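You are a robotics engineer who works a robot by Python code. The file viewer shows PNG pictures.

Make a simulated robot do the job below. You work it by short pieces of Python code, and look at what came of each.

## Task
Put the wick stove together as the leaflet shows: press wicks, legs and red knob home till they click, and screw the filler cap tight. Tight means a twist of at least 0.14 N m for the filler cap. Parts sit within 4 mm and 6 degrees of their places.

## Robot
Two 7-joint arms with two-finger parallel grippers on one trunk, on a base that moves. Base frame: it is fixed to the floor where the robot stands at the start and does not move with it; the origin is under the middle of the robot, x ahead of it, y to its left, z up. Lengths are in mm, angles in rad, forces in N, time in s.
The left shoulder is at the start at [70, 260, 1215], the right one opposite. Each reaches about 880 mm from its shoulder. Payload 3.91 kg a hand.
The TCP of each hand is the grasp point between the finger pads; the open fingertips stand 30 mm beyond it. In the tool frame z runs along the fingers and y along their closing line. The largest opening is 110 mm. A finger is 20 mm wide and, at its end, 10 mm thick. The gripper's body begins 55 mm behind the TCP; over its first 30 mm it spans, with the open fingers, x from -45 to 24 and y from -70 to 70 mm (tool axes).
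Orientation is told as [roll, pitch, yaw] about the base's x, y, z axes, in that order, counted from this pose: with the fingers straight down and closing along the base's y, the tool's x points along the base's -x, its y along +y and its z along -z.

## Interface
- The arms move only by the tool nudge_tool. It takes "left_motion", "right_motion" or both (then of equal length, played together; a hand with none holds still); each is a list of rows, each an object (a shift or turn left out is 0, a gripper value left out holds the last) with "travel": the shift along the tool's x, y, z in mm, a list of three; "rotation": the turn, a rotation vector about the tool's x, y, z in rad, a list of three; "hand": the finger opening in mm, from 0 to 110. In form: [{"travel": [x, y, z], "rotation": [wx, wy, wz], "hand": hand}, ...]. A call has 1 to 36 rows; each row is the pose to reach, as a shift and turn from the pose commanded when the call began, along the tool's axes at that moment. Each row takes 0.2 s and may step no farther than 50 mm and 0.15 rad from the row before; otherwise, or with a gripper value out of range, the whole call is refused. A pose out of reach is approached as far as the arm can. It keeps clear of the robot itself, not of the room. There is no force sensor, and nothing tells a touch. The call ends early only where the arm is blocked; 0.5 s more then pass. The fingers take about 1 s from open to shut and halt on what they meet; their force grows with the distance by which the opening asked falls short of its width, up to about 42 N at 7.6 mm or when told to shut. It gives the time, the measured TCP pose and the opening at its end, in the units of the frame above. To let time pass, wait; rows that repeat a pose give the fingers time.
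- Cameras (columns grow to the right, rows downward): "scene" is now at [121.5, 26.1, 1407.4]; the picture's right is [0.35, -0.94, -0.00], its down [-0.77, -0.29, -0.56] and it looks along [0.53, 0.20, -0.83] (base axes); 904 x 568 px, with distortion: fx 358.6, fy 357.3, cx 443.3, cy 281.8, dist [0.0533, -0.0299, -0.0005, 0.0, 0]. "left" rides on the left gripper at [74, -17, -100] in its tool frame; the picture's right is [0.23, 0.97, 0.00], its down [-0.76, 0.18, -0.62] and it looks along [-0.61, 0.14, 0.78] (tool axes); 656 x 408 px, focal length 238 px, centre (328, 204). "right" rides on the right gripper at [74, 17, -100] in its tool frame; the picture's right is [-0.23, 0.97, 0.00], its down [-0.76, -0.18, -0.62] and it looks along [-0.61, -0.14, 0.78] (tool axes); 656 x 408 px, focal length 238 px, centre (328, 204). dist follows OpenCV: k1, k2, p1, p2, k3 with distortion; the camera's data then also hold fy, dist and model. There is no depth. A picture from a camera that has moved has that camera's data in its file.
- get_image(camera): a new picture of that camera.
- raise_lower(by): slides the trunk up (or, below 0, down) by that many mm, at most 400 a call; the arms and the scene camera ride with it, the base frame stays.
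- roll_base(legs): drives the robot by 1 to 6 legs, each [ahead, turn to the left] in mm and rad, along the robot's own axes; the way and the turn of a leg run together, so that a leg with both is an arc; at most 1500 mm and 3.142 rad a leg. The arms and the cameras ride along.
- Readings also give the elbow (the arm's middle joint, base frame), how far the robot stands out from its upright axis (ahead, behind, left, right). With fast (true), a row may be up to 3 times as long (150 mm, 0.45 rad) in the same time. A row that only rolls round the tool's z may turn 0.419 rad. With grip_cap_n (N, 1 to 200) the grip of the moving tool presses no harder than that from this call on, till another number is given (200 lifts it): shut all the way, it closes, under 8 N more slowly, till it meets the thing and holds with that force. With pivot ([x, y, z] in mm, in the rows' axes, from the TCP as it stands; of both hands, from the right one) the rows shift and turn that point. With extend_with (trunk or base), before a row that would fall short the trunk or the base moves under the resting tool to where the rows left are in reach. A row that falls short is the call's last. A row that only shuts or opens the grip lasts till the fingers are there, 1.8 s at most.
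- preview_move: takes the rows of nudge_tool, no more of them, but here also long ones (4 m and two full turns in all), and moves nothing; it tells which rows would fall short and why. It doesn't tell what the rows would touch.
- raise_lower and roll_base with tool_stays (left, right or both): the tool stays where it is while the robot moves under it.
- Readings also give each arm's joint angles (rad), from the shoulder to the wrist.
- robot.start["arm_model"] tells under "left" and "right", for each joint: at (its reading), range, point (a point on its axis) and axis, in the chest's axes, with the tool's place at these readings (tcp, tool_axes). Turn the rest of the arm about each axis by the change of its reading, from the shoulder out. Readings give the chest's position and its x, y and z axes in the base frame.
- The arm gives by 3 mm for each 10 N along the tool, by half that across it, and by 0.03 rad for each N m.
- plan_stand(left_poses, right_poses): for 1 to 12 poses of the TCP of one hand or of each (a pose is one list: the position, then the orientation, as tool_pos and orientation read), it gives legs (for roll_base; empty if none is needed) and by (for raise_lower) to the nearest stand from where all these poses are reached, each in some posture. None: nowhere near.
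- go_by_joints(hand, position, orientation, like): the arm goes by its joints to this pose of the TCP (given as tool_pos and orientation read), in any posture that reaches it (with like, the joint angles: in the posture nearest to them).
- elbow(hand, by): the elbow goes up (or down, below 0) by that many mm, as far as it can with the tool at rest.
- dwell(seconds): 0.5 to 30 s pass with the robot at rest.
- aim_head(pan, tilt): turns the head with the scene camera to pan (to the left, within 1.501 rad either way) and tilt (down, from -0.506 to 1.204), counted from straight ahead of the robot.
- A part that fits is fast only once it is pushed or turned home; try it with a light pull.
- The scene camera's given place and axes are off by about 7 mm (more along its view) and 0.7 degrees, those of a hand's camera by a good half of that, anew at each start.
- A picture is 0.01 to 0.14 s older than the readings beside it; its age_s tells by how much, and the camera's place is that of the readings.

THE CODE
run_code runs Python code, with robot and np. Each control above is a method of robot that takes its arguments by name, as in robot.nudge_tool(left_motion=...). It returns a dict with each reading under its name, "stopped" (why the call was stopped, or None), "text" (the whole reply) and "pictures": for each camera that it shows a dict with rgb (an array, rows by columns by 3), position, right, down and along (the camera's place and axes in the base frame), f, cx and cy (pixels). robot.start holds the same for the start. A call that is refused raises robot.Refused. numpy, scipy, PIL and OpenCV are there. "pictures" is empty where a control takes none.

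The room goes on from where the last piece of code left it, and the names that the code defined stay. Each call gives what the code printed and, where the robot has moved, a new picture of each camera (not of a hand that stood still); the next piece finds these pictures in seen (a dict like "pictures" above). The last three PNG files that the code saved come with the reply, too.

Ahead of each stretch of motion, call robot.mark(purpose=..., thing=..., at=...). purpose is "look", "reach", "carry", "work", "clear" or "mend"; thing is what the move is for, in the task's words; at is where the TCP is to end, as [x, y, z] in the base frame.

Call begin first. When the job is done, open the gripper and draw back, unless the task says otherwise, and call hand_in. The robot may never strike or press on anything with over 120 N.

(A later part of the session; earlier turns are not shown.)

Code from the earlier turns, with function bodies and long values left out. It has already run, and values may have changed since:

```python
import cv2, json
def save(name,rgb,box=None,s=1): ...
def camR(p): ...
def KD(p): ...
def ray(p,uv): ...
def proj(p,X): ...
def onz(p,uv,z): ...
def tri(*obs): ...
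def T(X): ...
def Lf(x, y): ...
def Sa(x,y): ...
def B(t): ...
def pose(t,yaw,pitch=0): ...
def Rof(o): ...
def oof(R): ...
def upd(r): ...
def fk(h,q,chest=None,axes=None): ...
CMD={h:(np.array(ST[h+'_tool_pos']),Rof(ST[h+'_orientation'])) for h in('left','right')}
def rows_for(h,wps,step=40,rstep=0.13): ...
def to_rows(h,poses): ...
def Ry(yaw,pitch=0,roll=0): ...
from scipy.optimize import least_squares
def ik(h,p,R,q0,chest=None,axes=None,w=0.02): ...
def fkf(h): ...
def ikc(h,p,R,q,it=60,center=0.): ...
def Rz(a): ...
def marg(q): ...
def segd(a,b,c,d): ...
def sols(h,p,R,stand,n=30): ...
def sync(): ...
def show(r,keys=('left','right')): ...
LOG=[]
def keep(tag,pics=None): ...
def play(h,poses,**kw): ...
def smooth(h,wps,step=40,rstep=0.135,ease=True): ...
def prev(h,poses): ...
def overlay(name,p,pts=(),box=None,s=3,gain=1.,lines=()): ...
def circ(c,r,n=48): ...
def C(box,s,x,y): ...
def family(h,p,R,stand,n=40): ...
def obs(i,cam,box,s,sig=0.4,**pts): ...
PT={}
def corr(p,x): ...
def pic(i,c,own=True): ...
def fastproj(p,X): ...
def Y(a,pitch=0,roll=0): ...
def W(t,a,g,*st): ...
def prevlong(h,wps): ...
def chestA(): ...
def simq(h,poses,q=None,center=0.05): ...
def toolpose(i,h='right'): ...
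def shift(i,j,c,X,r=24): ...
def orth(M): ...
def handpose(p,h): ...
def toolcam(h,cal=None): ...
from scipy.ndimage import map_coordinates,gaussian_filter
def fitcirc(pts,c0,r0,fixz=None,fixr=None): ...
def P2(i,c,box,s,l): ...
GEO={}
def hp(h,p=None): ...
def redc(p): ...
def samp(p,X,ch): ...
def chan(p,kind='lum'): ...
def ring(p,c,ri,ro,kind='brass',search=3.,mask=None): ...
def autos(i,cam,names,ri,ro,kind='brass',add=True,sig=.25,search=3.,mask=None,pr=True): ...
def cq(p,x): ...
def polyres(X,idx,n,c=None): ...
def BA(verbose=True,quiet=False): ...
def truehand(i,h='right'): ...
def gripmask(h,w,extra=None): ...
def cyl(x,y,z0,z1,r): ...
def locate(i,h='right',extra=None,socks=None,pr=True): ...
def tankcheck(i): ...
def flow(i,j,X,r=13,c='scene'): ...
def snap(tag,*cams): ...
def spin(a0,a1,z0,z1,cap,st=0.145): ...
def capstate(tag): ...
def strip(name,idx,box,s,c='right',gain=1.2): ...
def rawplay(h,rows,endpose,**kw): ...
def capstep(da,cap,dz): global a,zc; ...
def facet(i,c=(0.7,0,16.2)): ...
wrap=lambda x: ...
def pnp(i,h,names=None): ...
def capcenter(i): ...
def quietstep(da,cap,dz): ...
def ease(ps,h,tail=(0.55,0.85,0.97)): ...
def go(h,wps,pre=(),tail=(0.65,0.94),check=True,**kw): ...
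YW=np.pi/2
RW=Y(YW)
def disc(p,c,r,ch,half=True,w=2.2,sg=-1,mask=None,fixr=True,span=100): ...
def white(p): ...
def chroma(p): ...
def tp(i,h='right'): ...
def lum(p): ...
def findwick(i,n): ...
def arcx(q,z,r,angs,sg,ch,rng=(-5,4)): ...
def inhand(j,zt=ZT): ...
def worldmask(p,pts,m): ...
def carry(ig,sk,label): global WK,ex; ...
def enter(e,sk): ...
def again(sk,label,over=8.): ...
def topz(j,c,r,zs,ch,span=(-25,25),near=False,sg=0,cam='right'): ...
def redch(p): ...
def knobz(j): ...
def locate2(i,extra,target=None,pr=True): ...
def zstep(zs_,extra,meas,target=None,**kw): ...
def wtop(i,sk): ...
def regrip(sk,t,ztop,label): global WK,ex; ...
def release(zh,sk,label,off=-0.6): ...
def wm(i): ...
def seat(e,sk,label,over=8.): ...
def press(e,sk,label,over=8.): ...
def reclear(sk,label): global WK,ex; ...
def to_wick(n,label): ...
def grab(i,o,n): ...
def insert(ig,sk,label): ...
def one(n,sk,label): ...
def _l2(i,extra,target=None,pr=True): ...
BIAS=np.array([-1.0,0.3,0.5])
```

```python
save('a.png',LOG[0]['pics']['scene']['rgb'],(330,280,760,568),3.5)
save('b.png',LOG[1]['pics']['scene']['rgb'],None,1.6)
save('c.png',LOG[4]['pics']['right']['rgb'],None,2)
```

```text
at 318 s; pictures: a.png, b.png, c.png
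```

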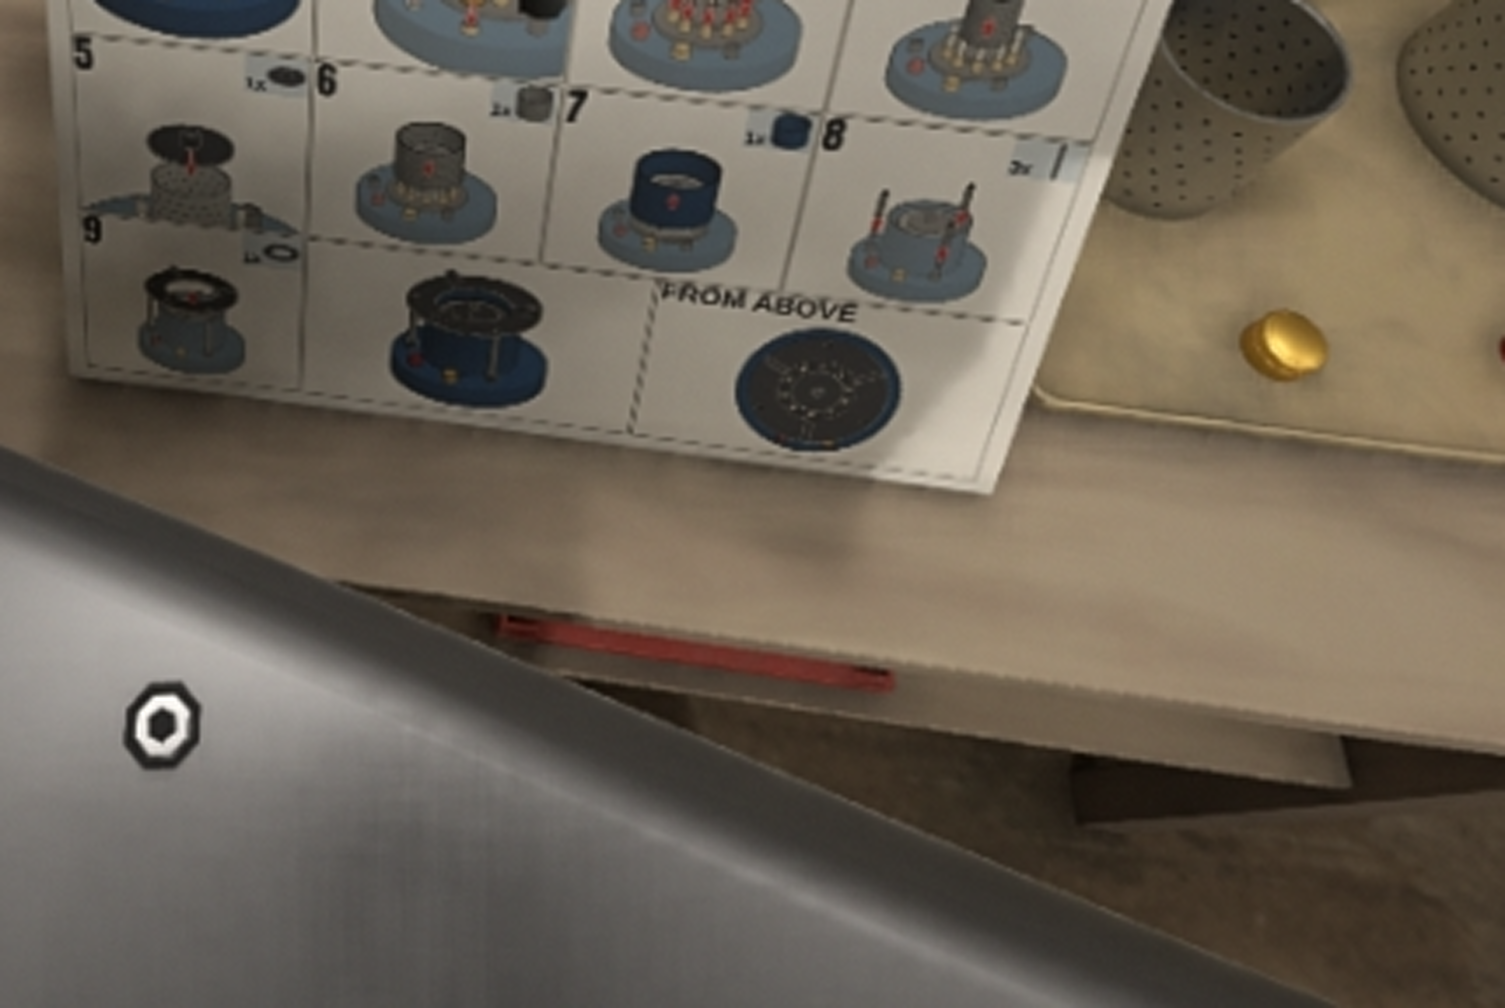

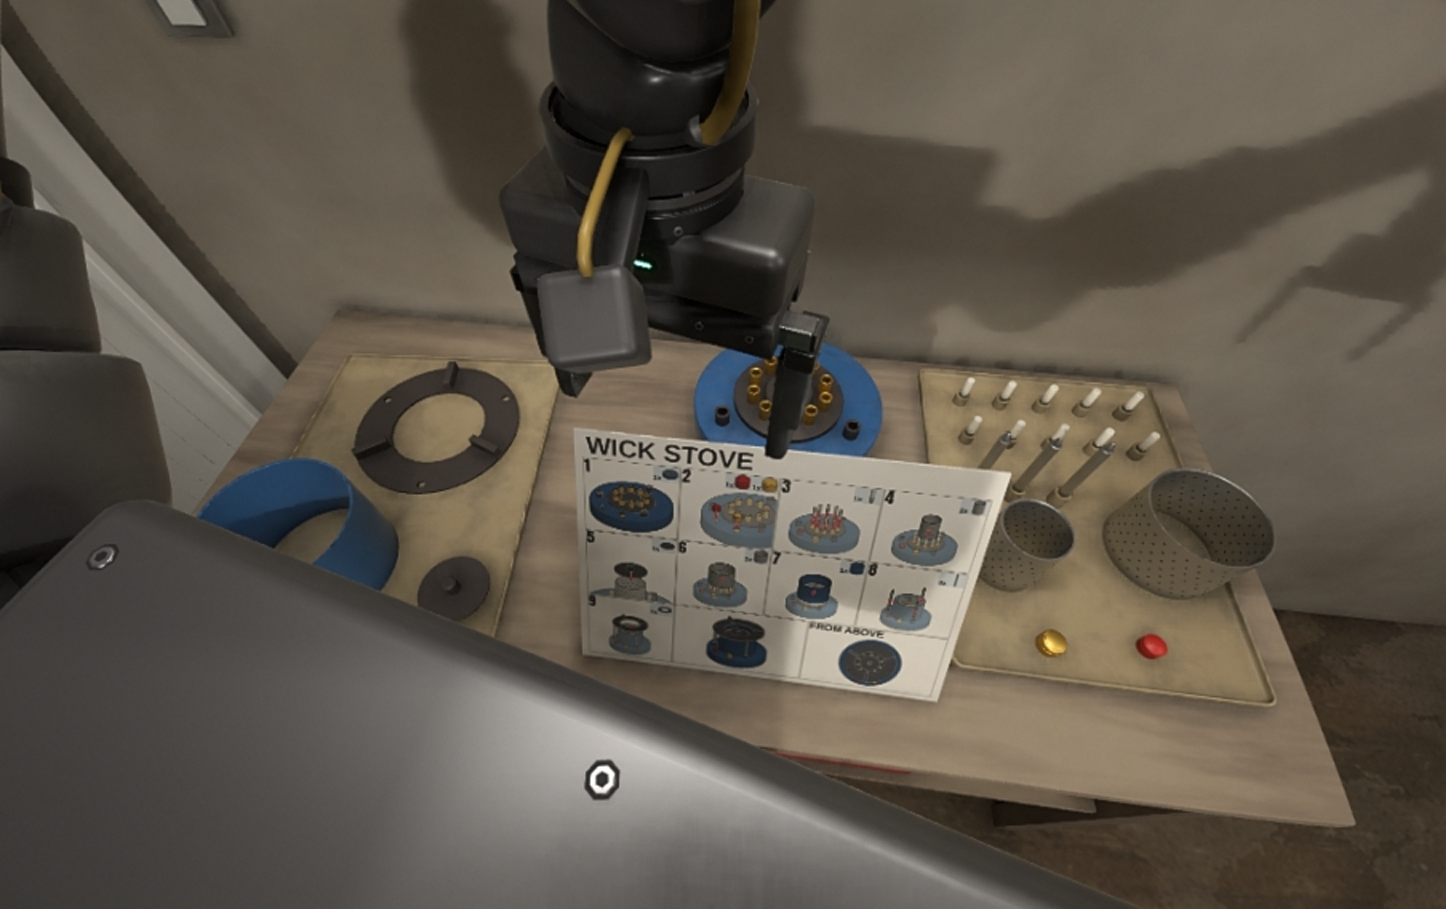

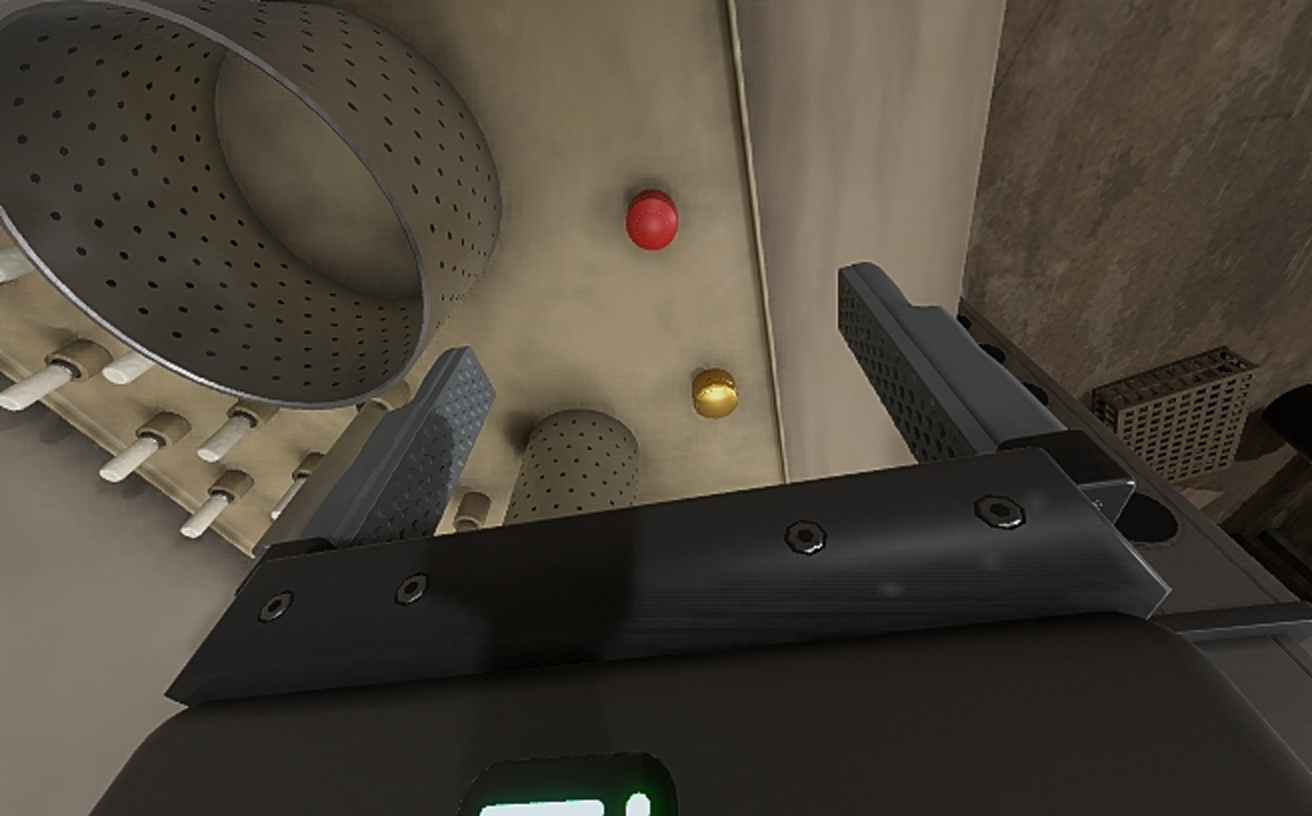

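```python
TC=np.mean([PT['s%d'%j] for j in range(10)],0);print(T(TC))
def cc(z): return np.r_[TC[:2],z]
overlay('a.png',pic(119,'right'),lines=[circ(cc(896.3),37),circ(cc(890.3),37),circ(cc(890.3),76),circ(cc(881),76)],box=(0,0,330,290),s=4,gain=1.8)
overlay('b.png',pic(172,'right'),lines=[circ(cc(896.3),37),circ(cc(890.3),37),circ(cc(890.3),76),circ(cc(881),76)],box=(260,0,590,260),s=4,gain=1.8)
overlay('c.png',pic(190,'right'),lines=[circ(cc(896.3),37),circ(cc(890.3),37),circ(cc(890.3),76),circ(cc(881),76)],box=(130,30,460,290),s=4,gain=1.8)
```

```text
[677.25 -40.34 914.32]
at 318 s; pictures: a.png, b.png, c.png
```

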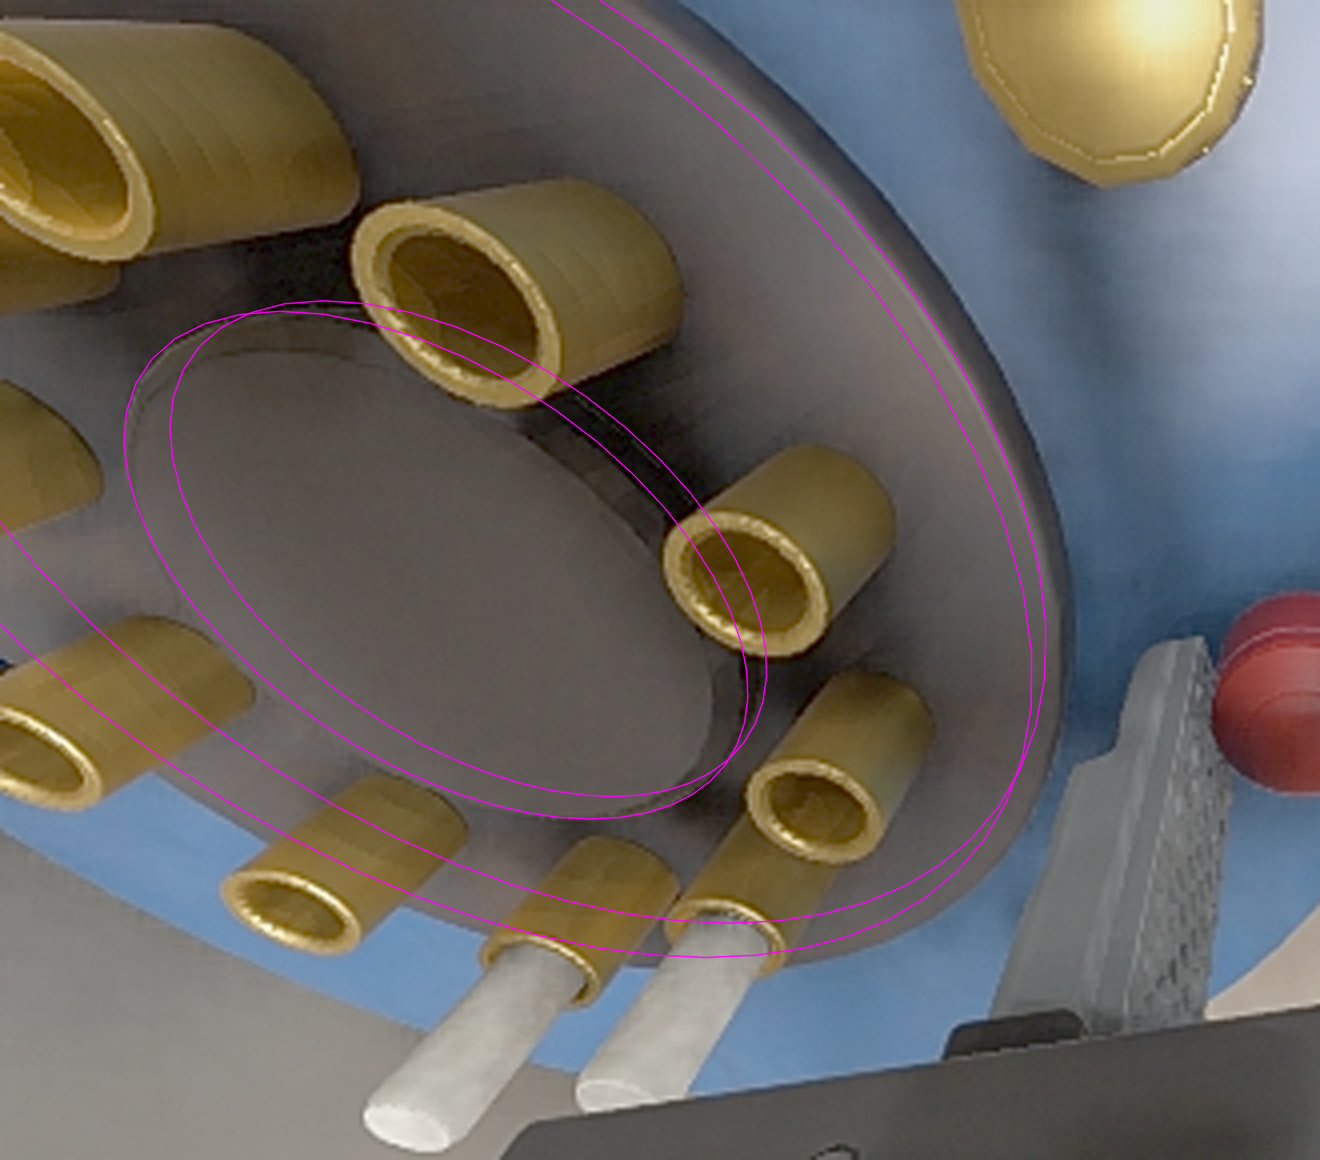

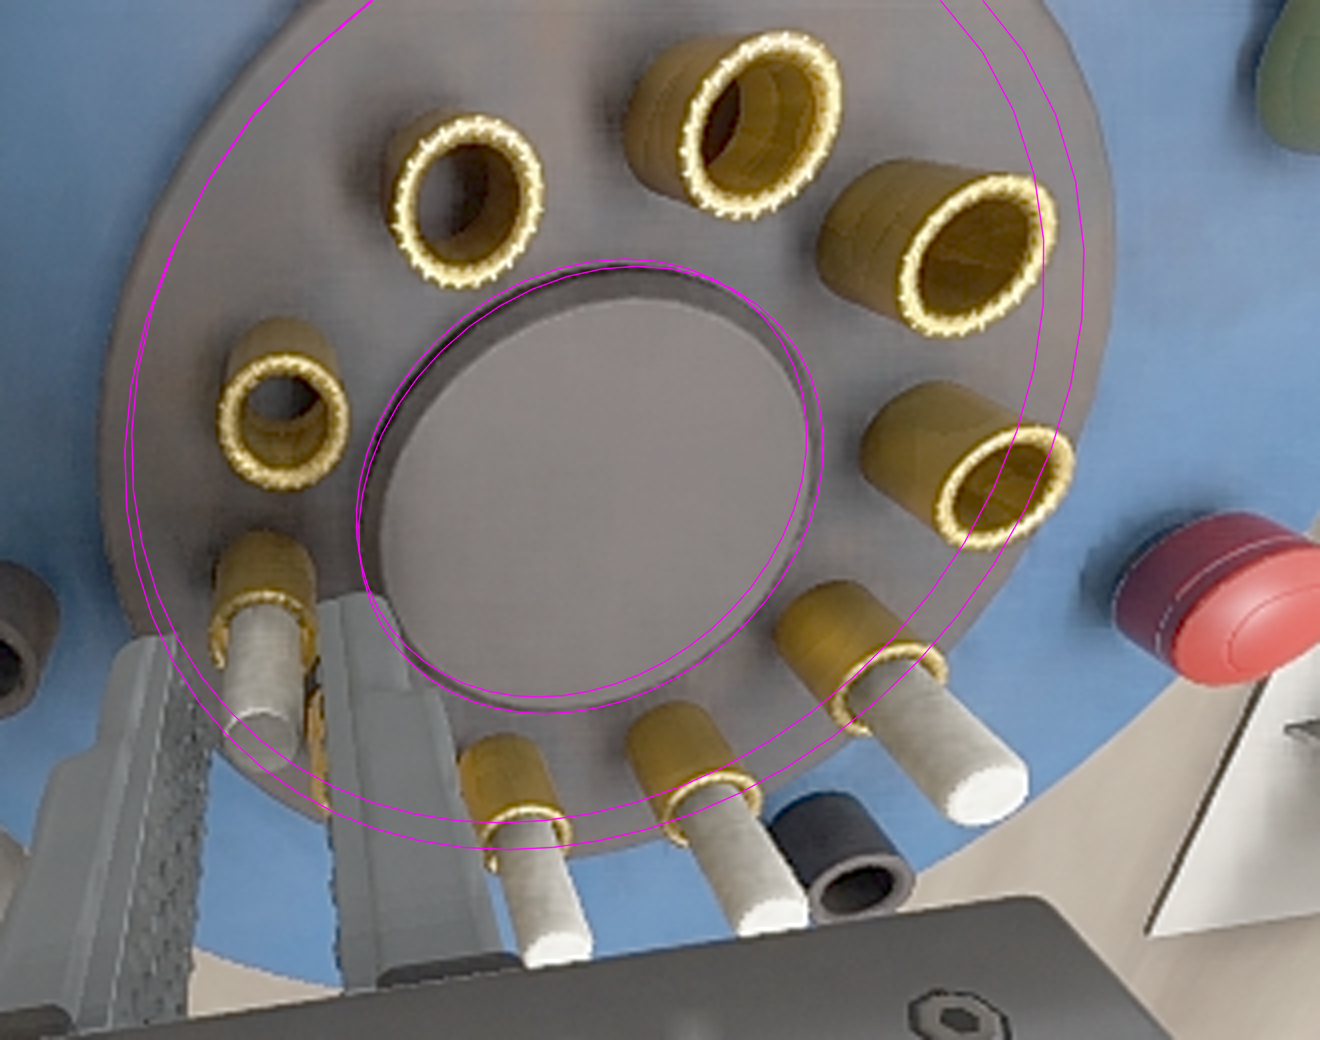

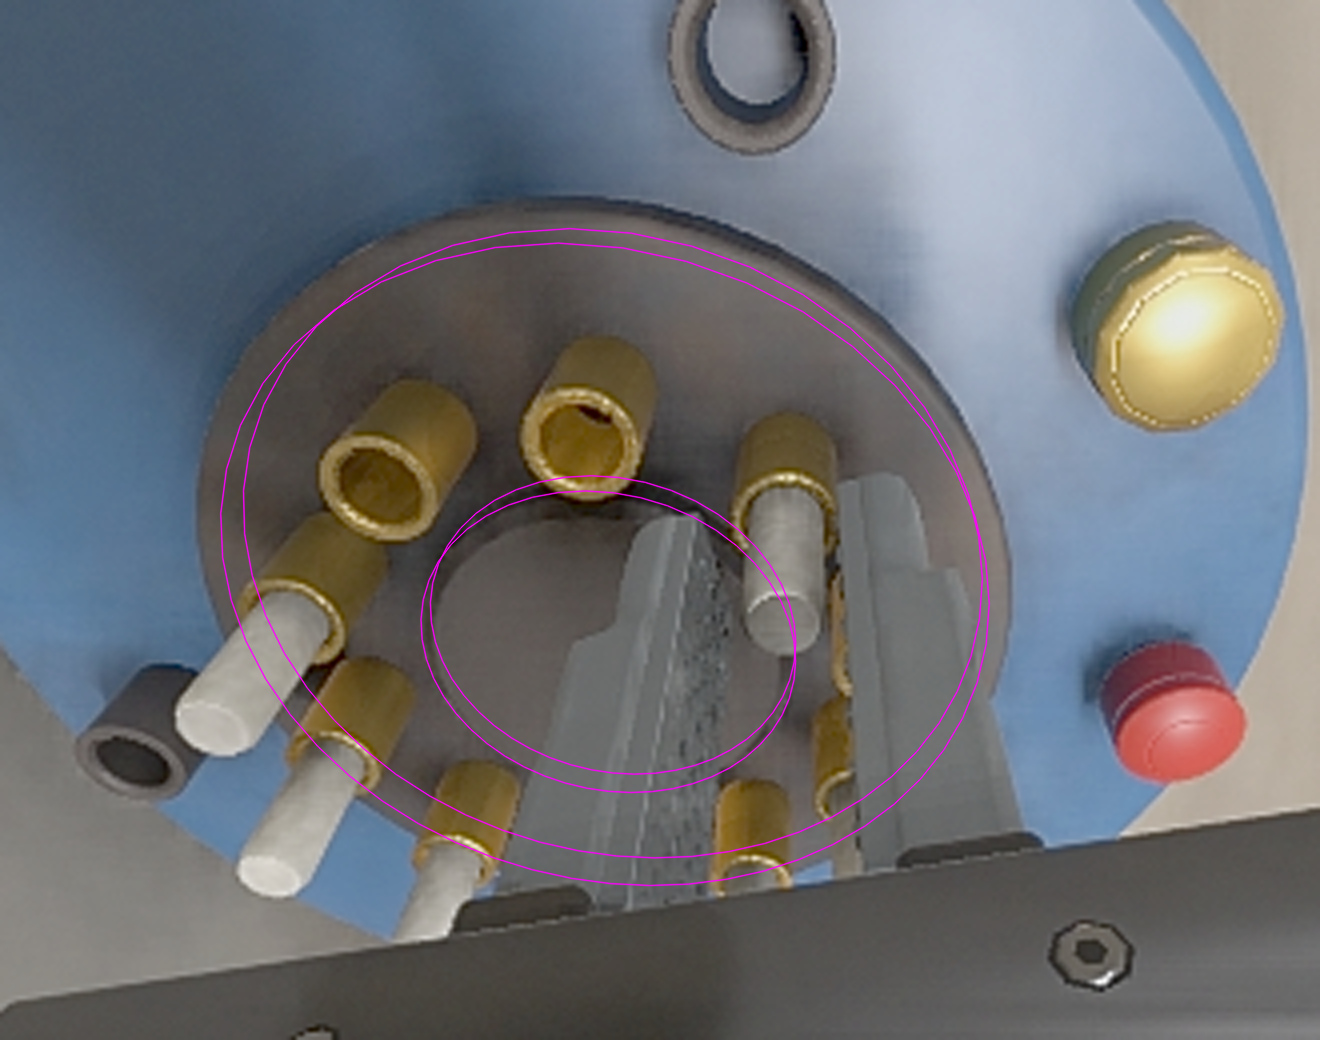

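```python
t0=T(CMD['right'][0]);IS=T(GEO['itop'][0]);print(IS,T(GEO['ibot'][0]))
IS=np.array([480.3,-342.,926.])
robot.mark(purpose='reach',thing='inner sleeve',at=[float(x) for x in B((IS[0],IS[1],920))])
r=go('right',[W((t0[0]-2,t0[1]-10,995),YW,24),W((645,-190,1016),YW,55),W((570,-315,1016),YW,85),W((495,-342,1000),YW,100),W((IS[0]+1,IS[1],968),YW,100)],pre=[(B((t0[0],t0[1],t0[2]+12)),RW,19),(B((t0[0],t0[1],980)),RW,20)],step=45)
i=snap('inner hover','right','scene')
overlay('a.png',pic(i,'right'),lines=[circ(B(IS),39.6),circ(B(IS),37.6),circ(B(IS)-[0,0,100],39.6)],box=(150,0,520,290),s=3.5,gain=1.5)
```

```text
[ 480.65 -341.41  927.06] [ 479.99 -343.07  825.82]
right T [ 481.26 -340.97  967.9 ] err [-0.04  1.03 -0.1 ] rot [-3.98 -5.02  0.21] w 99.7 t 321.7
log 203 hand by cam [ 479.83 -340.63  969.3 ] d [-1.47  1.37  1.3 ] rot [-3.57 -3.56  1.04]
at 322 s; pictures: scene, right, a.png
```

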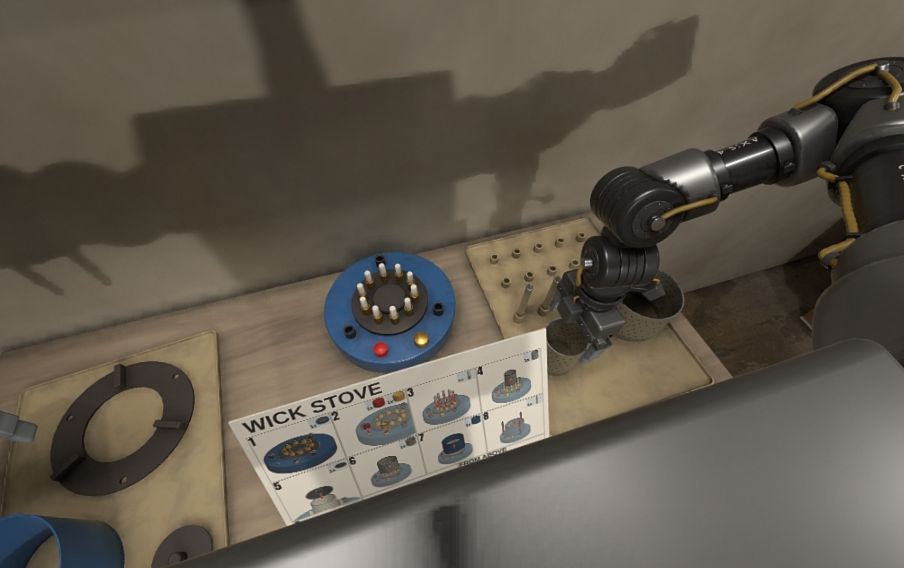

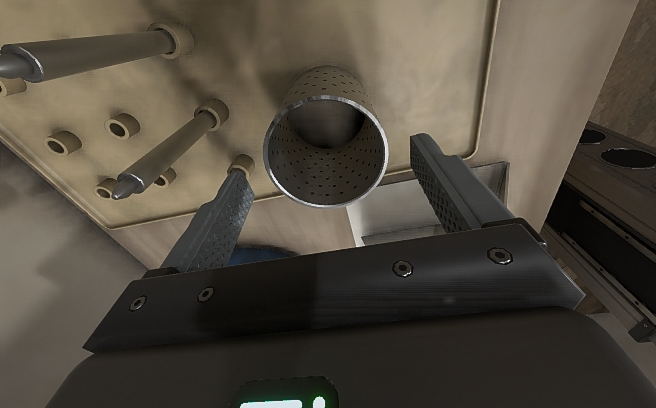

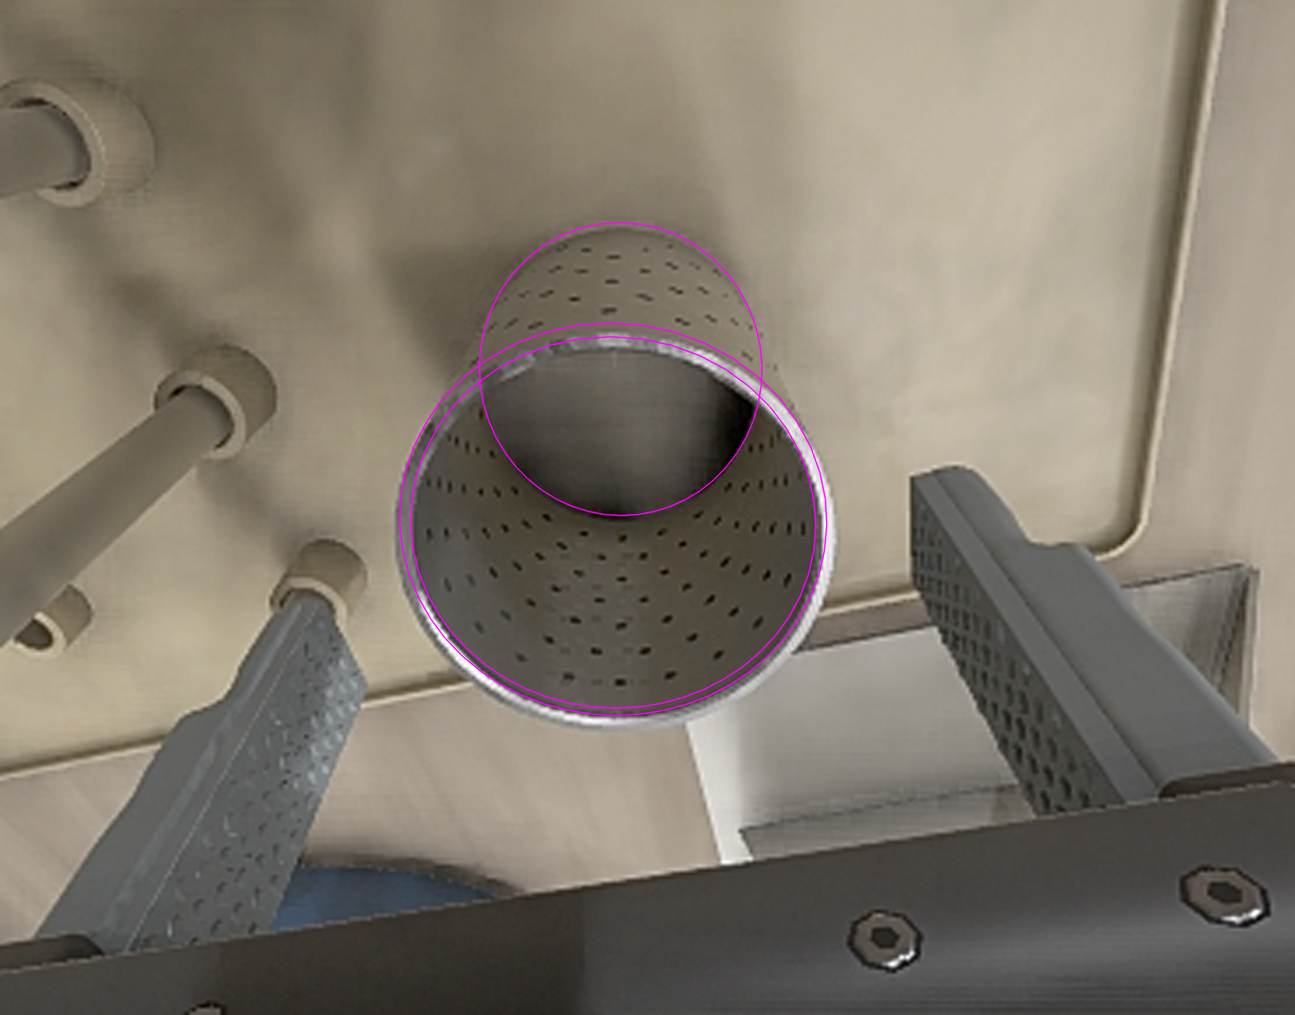

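```python
def edges(p,c,r,ch,sg,angs,w=2.5,thr=.03,mask=None,dirn='r',sm=.5):
    """edge points (pixels) near the level circle c,r ; sg: sign of the outward gradient (0 = any)"""
    ch=gaussian_filter(ch,sm);an=np.radians(angs);D=np.c_[np.cos(an),np.sin(an),0*an];rr=np.arange(-w,w+.001,w/40)
    X=np.array(c,float)+D[:,None]*r+(D[:,None]*rr[None,:,None] if dirn=='r' else np.array([0,0,1.])*rr[None,:,None]+0*D[:,None])
    v,u=samp(p,X,ch);u=u.reshape(len(an),-1,2);out=[]
    for j in range(len(an)):
        px=np.linalg.norm(u[j,-1]-u[j,0])/(len(rr)-1)
        g=np.gradient(gaussian_filter(v[j],max(.4/px,.5),mode='nearest'))/px;g=np.abs(g) if sg==0 else sg*g;m=np.argmax(g);uu=u[j,m]
        if 1<m<len(rr)-2 and g[m]>thr and 1<uu[0]<ch.shape[1]-2 and 1<uu[1]<ch.shape[0]-2 and (mask is None or not mask[int(uu[1]),int(uu[0])]):
            gg=np.clip(g-.6*g[m],0,None)*(np.abs(np.arange(len(rr))-m)*px<1.5);out.append(gg@u[j]/gg.sum())
    return np.array(out).reshape(-1,2)
def rays(p,U):
    K,D=KD(p);x=cv2.undistortPointsIter(np.array(U,float)[:,None],K,D,None,None,(3,50,1e-9))[:,0]
    return np.array(p['position'],float),np.c_[x,np.ones(len(x))]@camR(p)
def cres(R_,c,r):
    o,d=R_;X=o+d*((c[2]-o[2])/d[:,2])[:,None];return np.linalg.norm(X[:,:2]-c[:2],axis=1)-r
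p=pic(i,'right');L_=lum(p);c=B(IS+[0,2,0.8]);r=40.2;ri=38
for it in range(3):
    Eo=edges(p,c,r,L_,-1,np.arange(0,360,4),w=2.2 if it==0 else 1.2);Ei=edges(p,c,ri,L_,1,np.arange(0,360,4),w=2.2 if it==0 else 1.2)
    Ro,Ri=rays(p,Eo),rays(p,Ei)
    s=least_squares(lambda x:np.r_[cres(Ro,x[:3],x[3]),cres(Ri,x[:3],x[4]),(x[2]-926.5)/.5*.2],np.r_[c,r,ri],loss='cauchy',f_scale=.2);c,r,ri=s.x[:3],s.x[3],s.x[4]
    print(T(c),r,ri,len(Eo),len(Ei),np.median(np.abs(s.fun)))
t,Rh=truehand(i);print('in tool',Rh.T@(c-t))
overlay('a.png',p,lines=[circ(c,r),circ(c,ri),circ(np.r_[c[:2],826],r),circ(np.r_[c[:2],826],ri)],box=(250,50,410,220),s=7,gain=1.5)
```

```text
[ 479.96 -339.79  926.67] 40.25527717150114 38.1205469660867 79 90 0.21383798475083537
[ 479.96 -339.76  926.66] 40.27556803556053 38.14135611742995 77 88 0.21111158697034327
[ 479.95 -339.73  926.66] 40.27473681452864 38.157571674918266 75 88 0.20767884204956033
in tool [-1.05  0.03 42.64]
at 322 s; pictures: a.png
```

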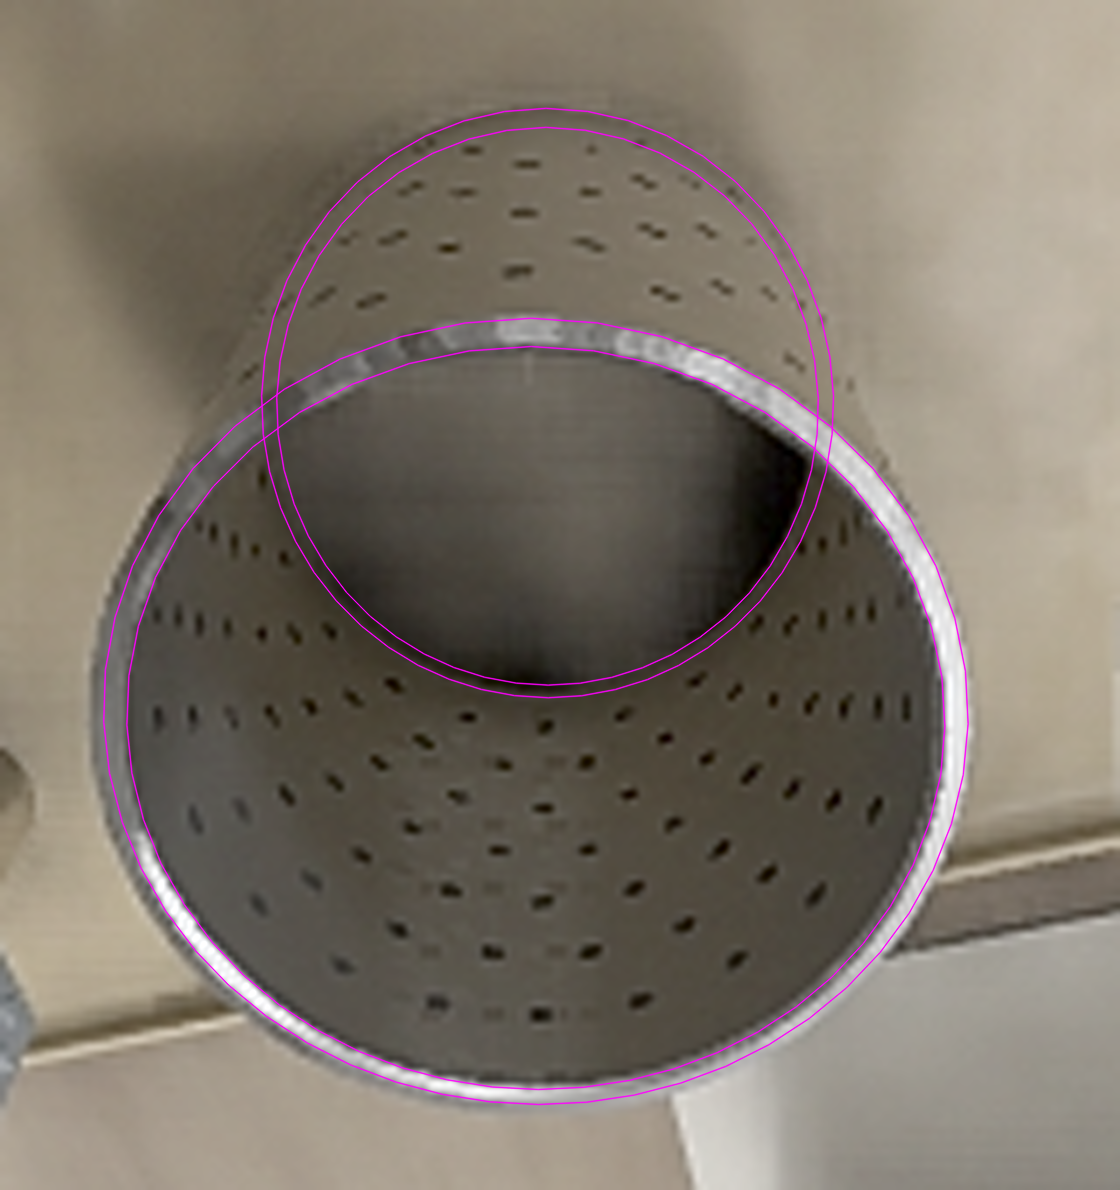

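```python
ISc=c.copy();p0=CMD['right'][0]+(c-t)*[1,1,0]*0.7
r=play('right',[(np.r_[p0[:2],z],RW,g) for z,g in ((950,98),(932,95),(922,92),(920,91),(920,0))],grip_cap_n=20)
ig=snap('inner grip','right')
def rimfit(q,c,r,ri,fix=True,angs=np.arange(0,360,4),mask=None):
    L_=lum(q);c=np.array(c,float)
    for it in range(3):
        w=2.5 if it==0 else 1.1
        Eo=edges(q,c,r,L_,-1,angs,w=w,mask=mask);Ei=edges(q,c,ri,L_,1,angs,w=w,mask=mask);Ro,Ri=rays(q,Eo),rays(q,Ei)
        s=least_squares(lambda x:np.r_[cres(Ro,x,r)*.5,cres(Ri,x,ri)],c,loss='cauchy',f_scale=.2);c=s.x
    return c,len(Eo),len(Ei),np.median(np.abs(s.fun))
q=tp(ig);o=rimfit(q,(0,0,-6),40.27,38.15);print(o)
ct=o[0]
overlay('a.png',q,lines=[circ(ct,40.27),circ(ct,38.15),circ(ct+[0,0,100.5],40),circ(ct+[0,0,100.5],38.15)],box=(200,30,450,290),s=4.5,gain=1.5)
```

```text
right T [ 482.6 -342.3  920. ] err [ 1.21 -0.93  0.  ] rot [-2.48 -2.62  2.21] w 81.3 t 323.8
log 204 hand by cam [ 481.35 -342.04  920.63] d [-0.03 -0.66  0.63] rot [-1.16 -0.76  1.95]
(array([-1.93,  0.92, -5.93]), 65, 76, np.float64(0.1750651970048196))
at 324 s; pictures: scene, right, a.png
```

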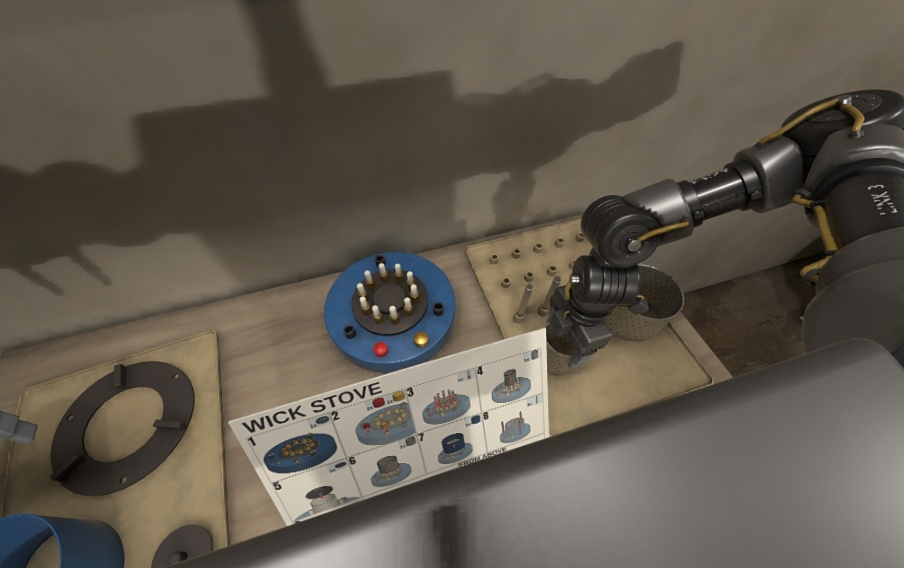

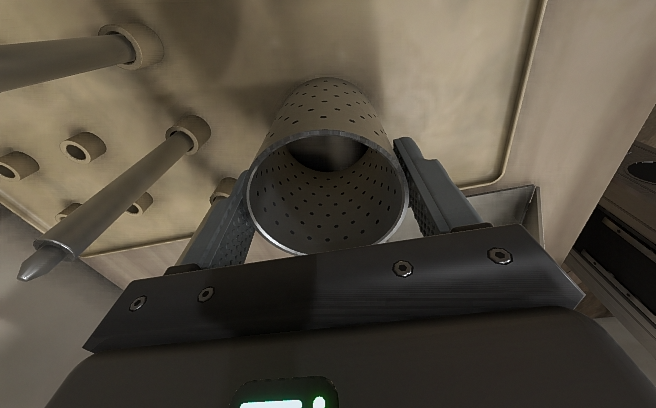

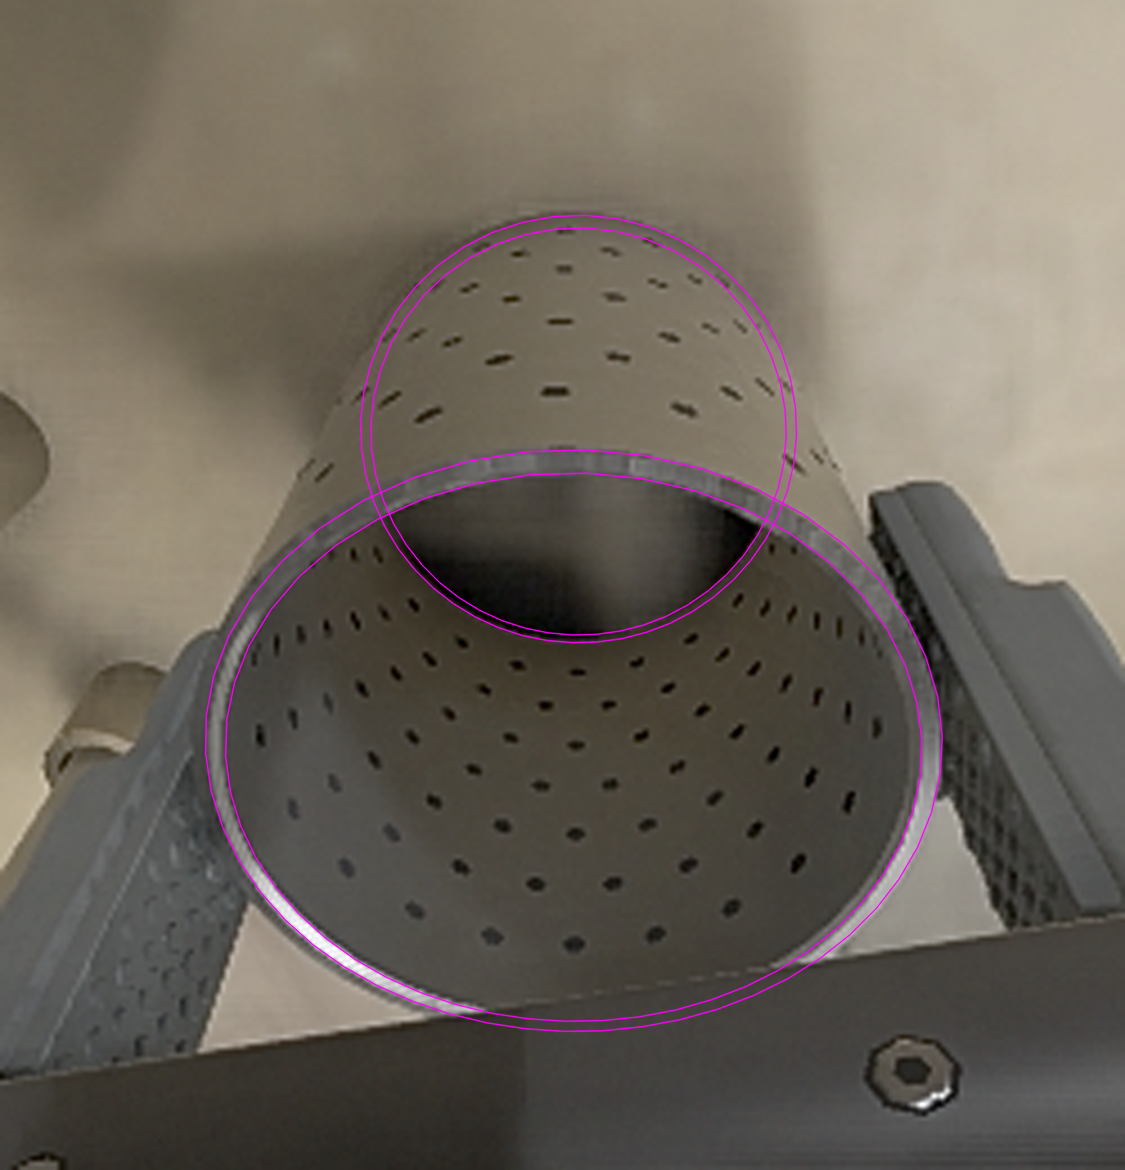

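```python
SB=np.array([-1.9,0.6,94.6]);p0=CMD['right'][0].copy();t0=T(p0)
tg=T(cc(950)-RW@SB)-BIAS
robot.mark(purpose='carry',thing='inner sleeve',at=[float(x) for x in B((tg[0],tg[1],985))])
r=go('right',[W((t0[0]+2,t0[1],1020),YW,0),W((t0[0]+32,t0[1]+2,1072),YW,0),W((600,-285,1082),YW,0),W((665,-140,1078),YW,0),W((tg[0],tg[1]-10,1062),YW,0),W(tg,YW,0)],pre=[(p0+[0,0,z],RW,0) for z in (8,30)],step=45,tail=(0.6,0.88,0.98))
i=snap('inner over','right','scene');q=tp(i);o=rimfit(q,ct,40.27,38.15);print(o);ct=o[0]
exs=cyl(ct[0],ct[1],-7,95,42)
t,Rh=locate2(i,exs);print('bottom-centre',T(t+Rh@SB-cc(890.3)))
overlay('a.png',q,lines=[circ(ct,40.27),circ(ct+[0,0,100.5],40),circ(ct+[0,0,100.5],38.15)],box=(170,0,490,290),s=4,gain=1.5)
```

```text
right T [ 678.21  -43.41 1044.  ] err [-0.64 -0.87 -0.1 ] rot [ 0.22 -0.97  3.2 ] w 81.3 t 327.7
log 205 hand by cam [ 677.57  -42.45 1045.09] d [-1.28  0.09  0.99] rot [ 1.07 -0.44  1.8 ]
(array([-2.34, -0.06, -4.67]), 51, 71, np.float64(0.20046183172850363))
  loc (5, 0.21) ['g0', 'ts5', 'ts1', 'ts4', 'ts3'] true-cmd [-1.3   0.23  0.5 ]
bottom-centre [-0.28  0.04 59.7 ]
at 328 s; pictures: scene, right, a.png
```

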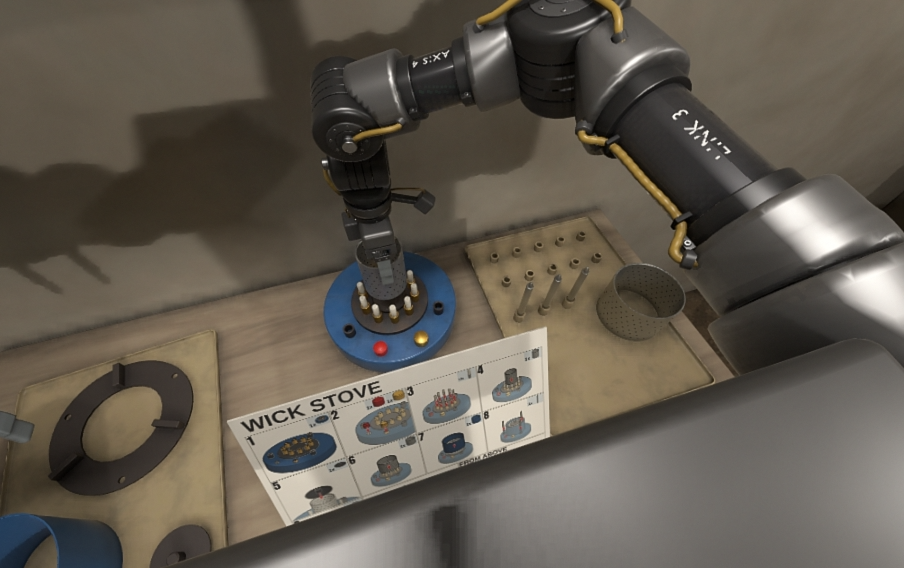

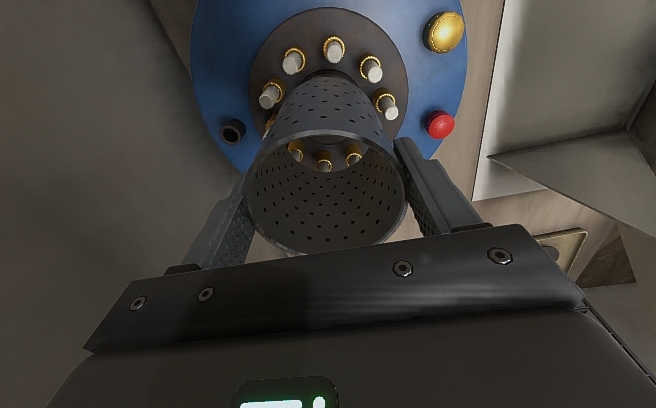

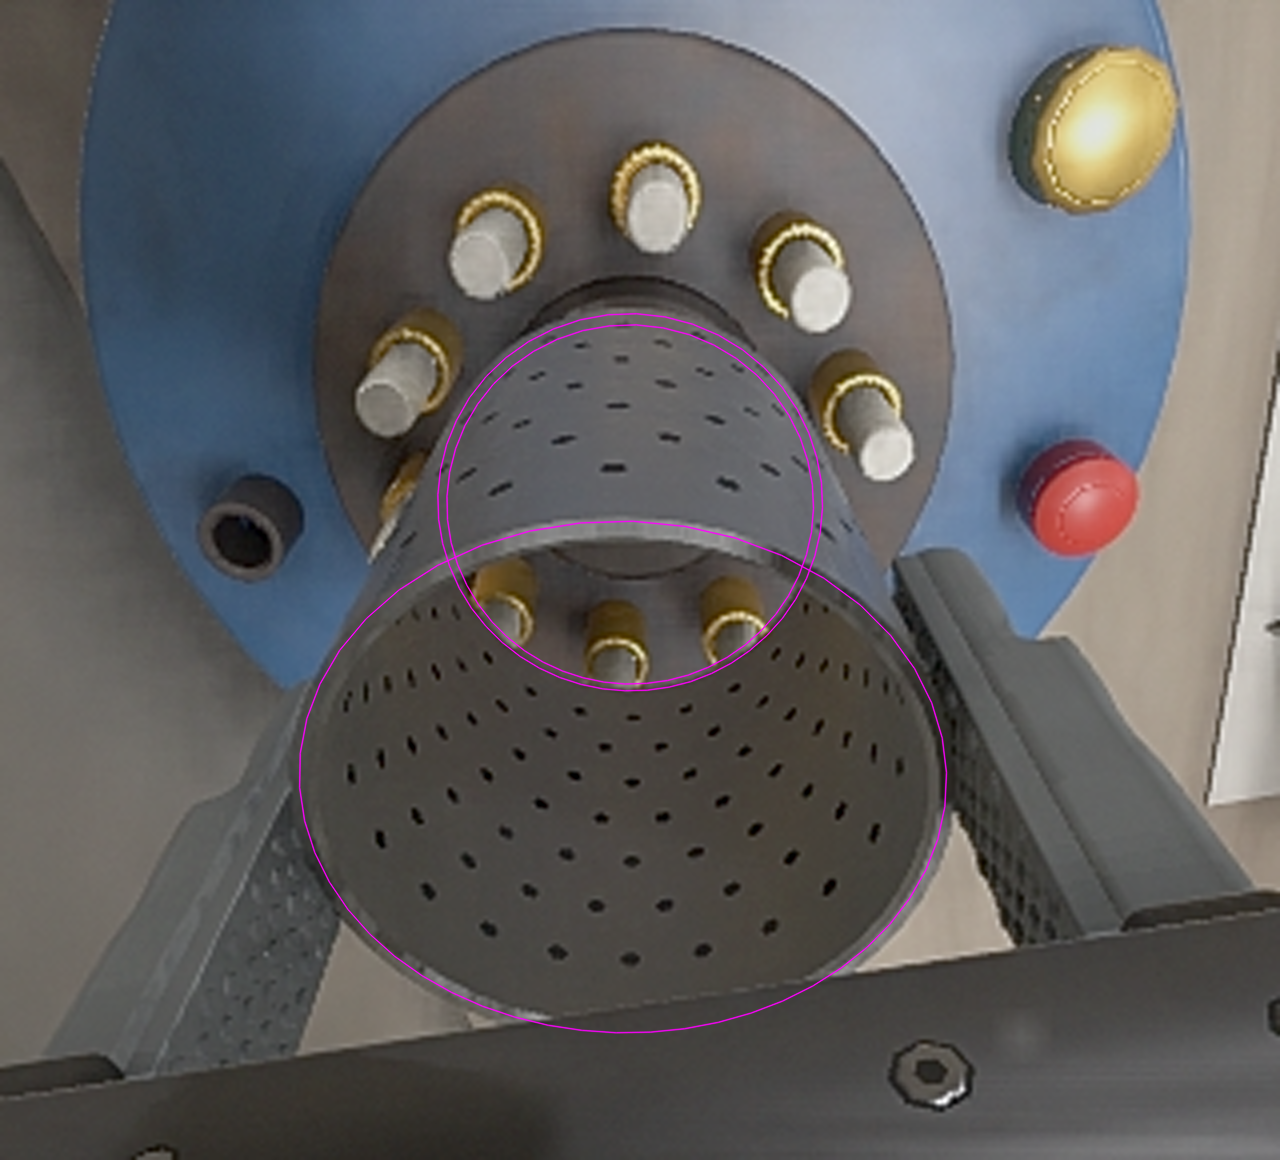

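```python
SB=np.array([-1.9,0.3,94.6]);e=t+Rh@SB-cc(890.3);p2=CMD['right'][0]-e*[1,1,0]*.5;zs=890.3+94.6
print(T(e),[ (s_,wtop(i,s_)[1][0]) for s_ in('s1','s2','s3','s4','s5')])
r=play('right',[(np.r_[p2[:2],zs+z],RW,0) for z in (50,35,21,12,6,2,-0.5,-2,-2.3)])
i=snap('inner down','right','scene');t,Rh=locate2(i,exs);print('bottom-centre',T(t+Rh@SB-cc(890.3)),'lag',t[2]-CMD['right'][0][2])
overlay('a.png',pic(i,'right'),lines=[circ(cc(890.3),40),circ(cc(990.8),40.3)],box=(170,0,490,290),s=4,gain=1.5)
```

```text
[ 0.02  0.04 59.7 ] [('s1', 942.62), ('s2', 941.87), ('s3', 941.7), ('s4', 942.58), ('s5', 942.31)]
right T [678.2  -42.99 984.9 ] err [-0.64 -0.44  2.3 ] rot [ 0.67 -2.92  3.2 ] w 81.3 t 329.8
log 206 hand by cam [678.59 -41.47 984.27] d [-0.25  1.09  1.67] rot [ 0.65 -1.46  2.25]
  loc (4, 0.18) ['g0', 'ts1', 'ts4', 'ts2'] true-cmd [-1.11  0.47  1.31]
bottom-centre [ 0.27  0.17 -0.99] lag 1.3146390395023673
at 330 s; pictures: scene, right, a.png
```

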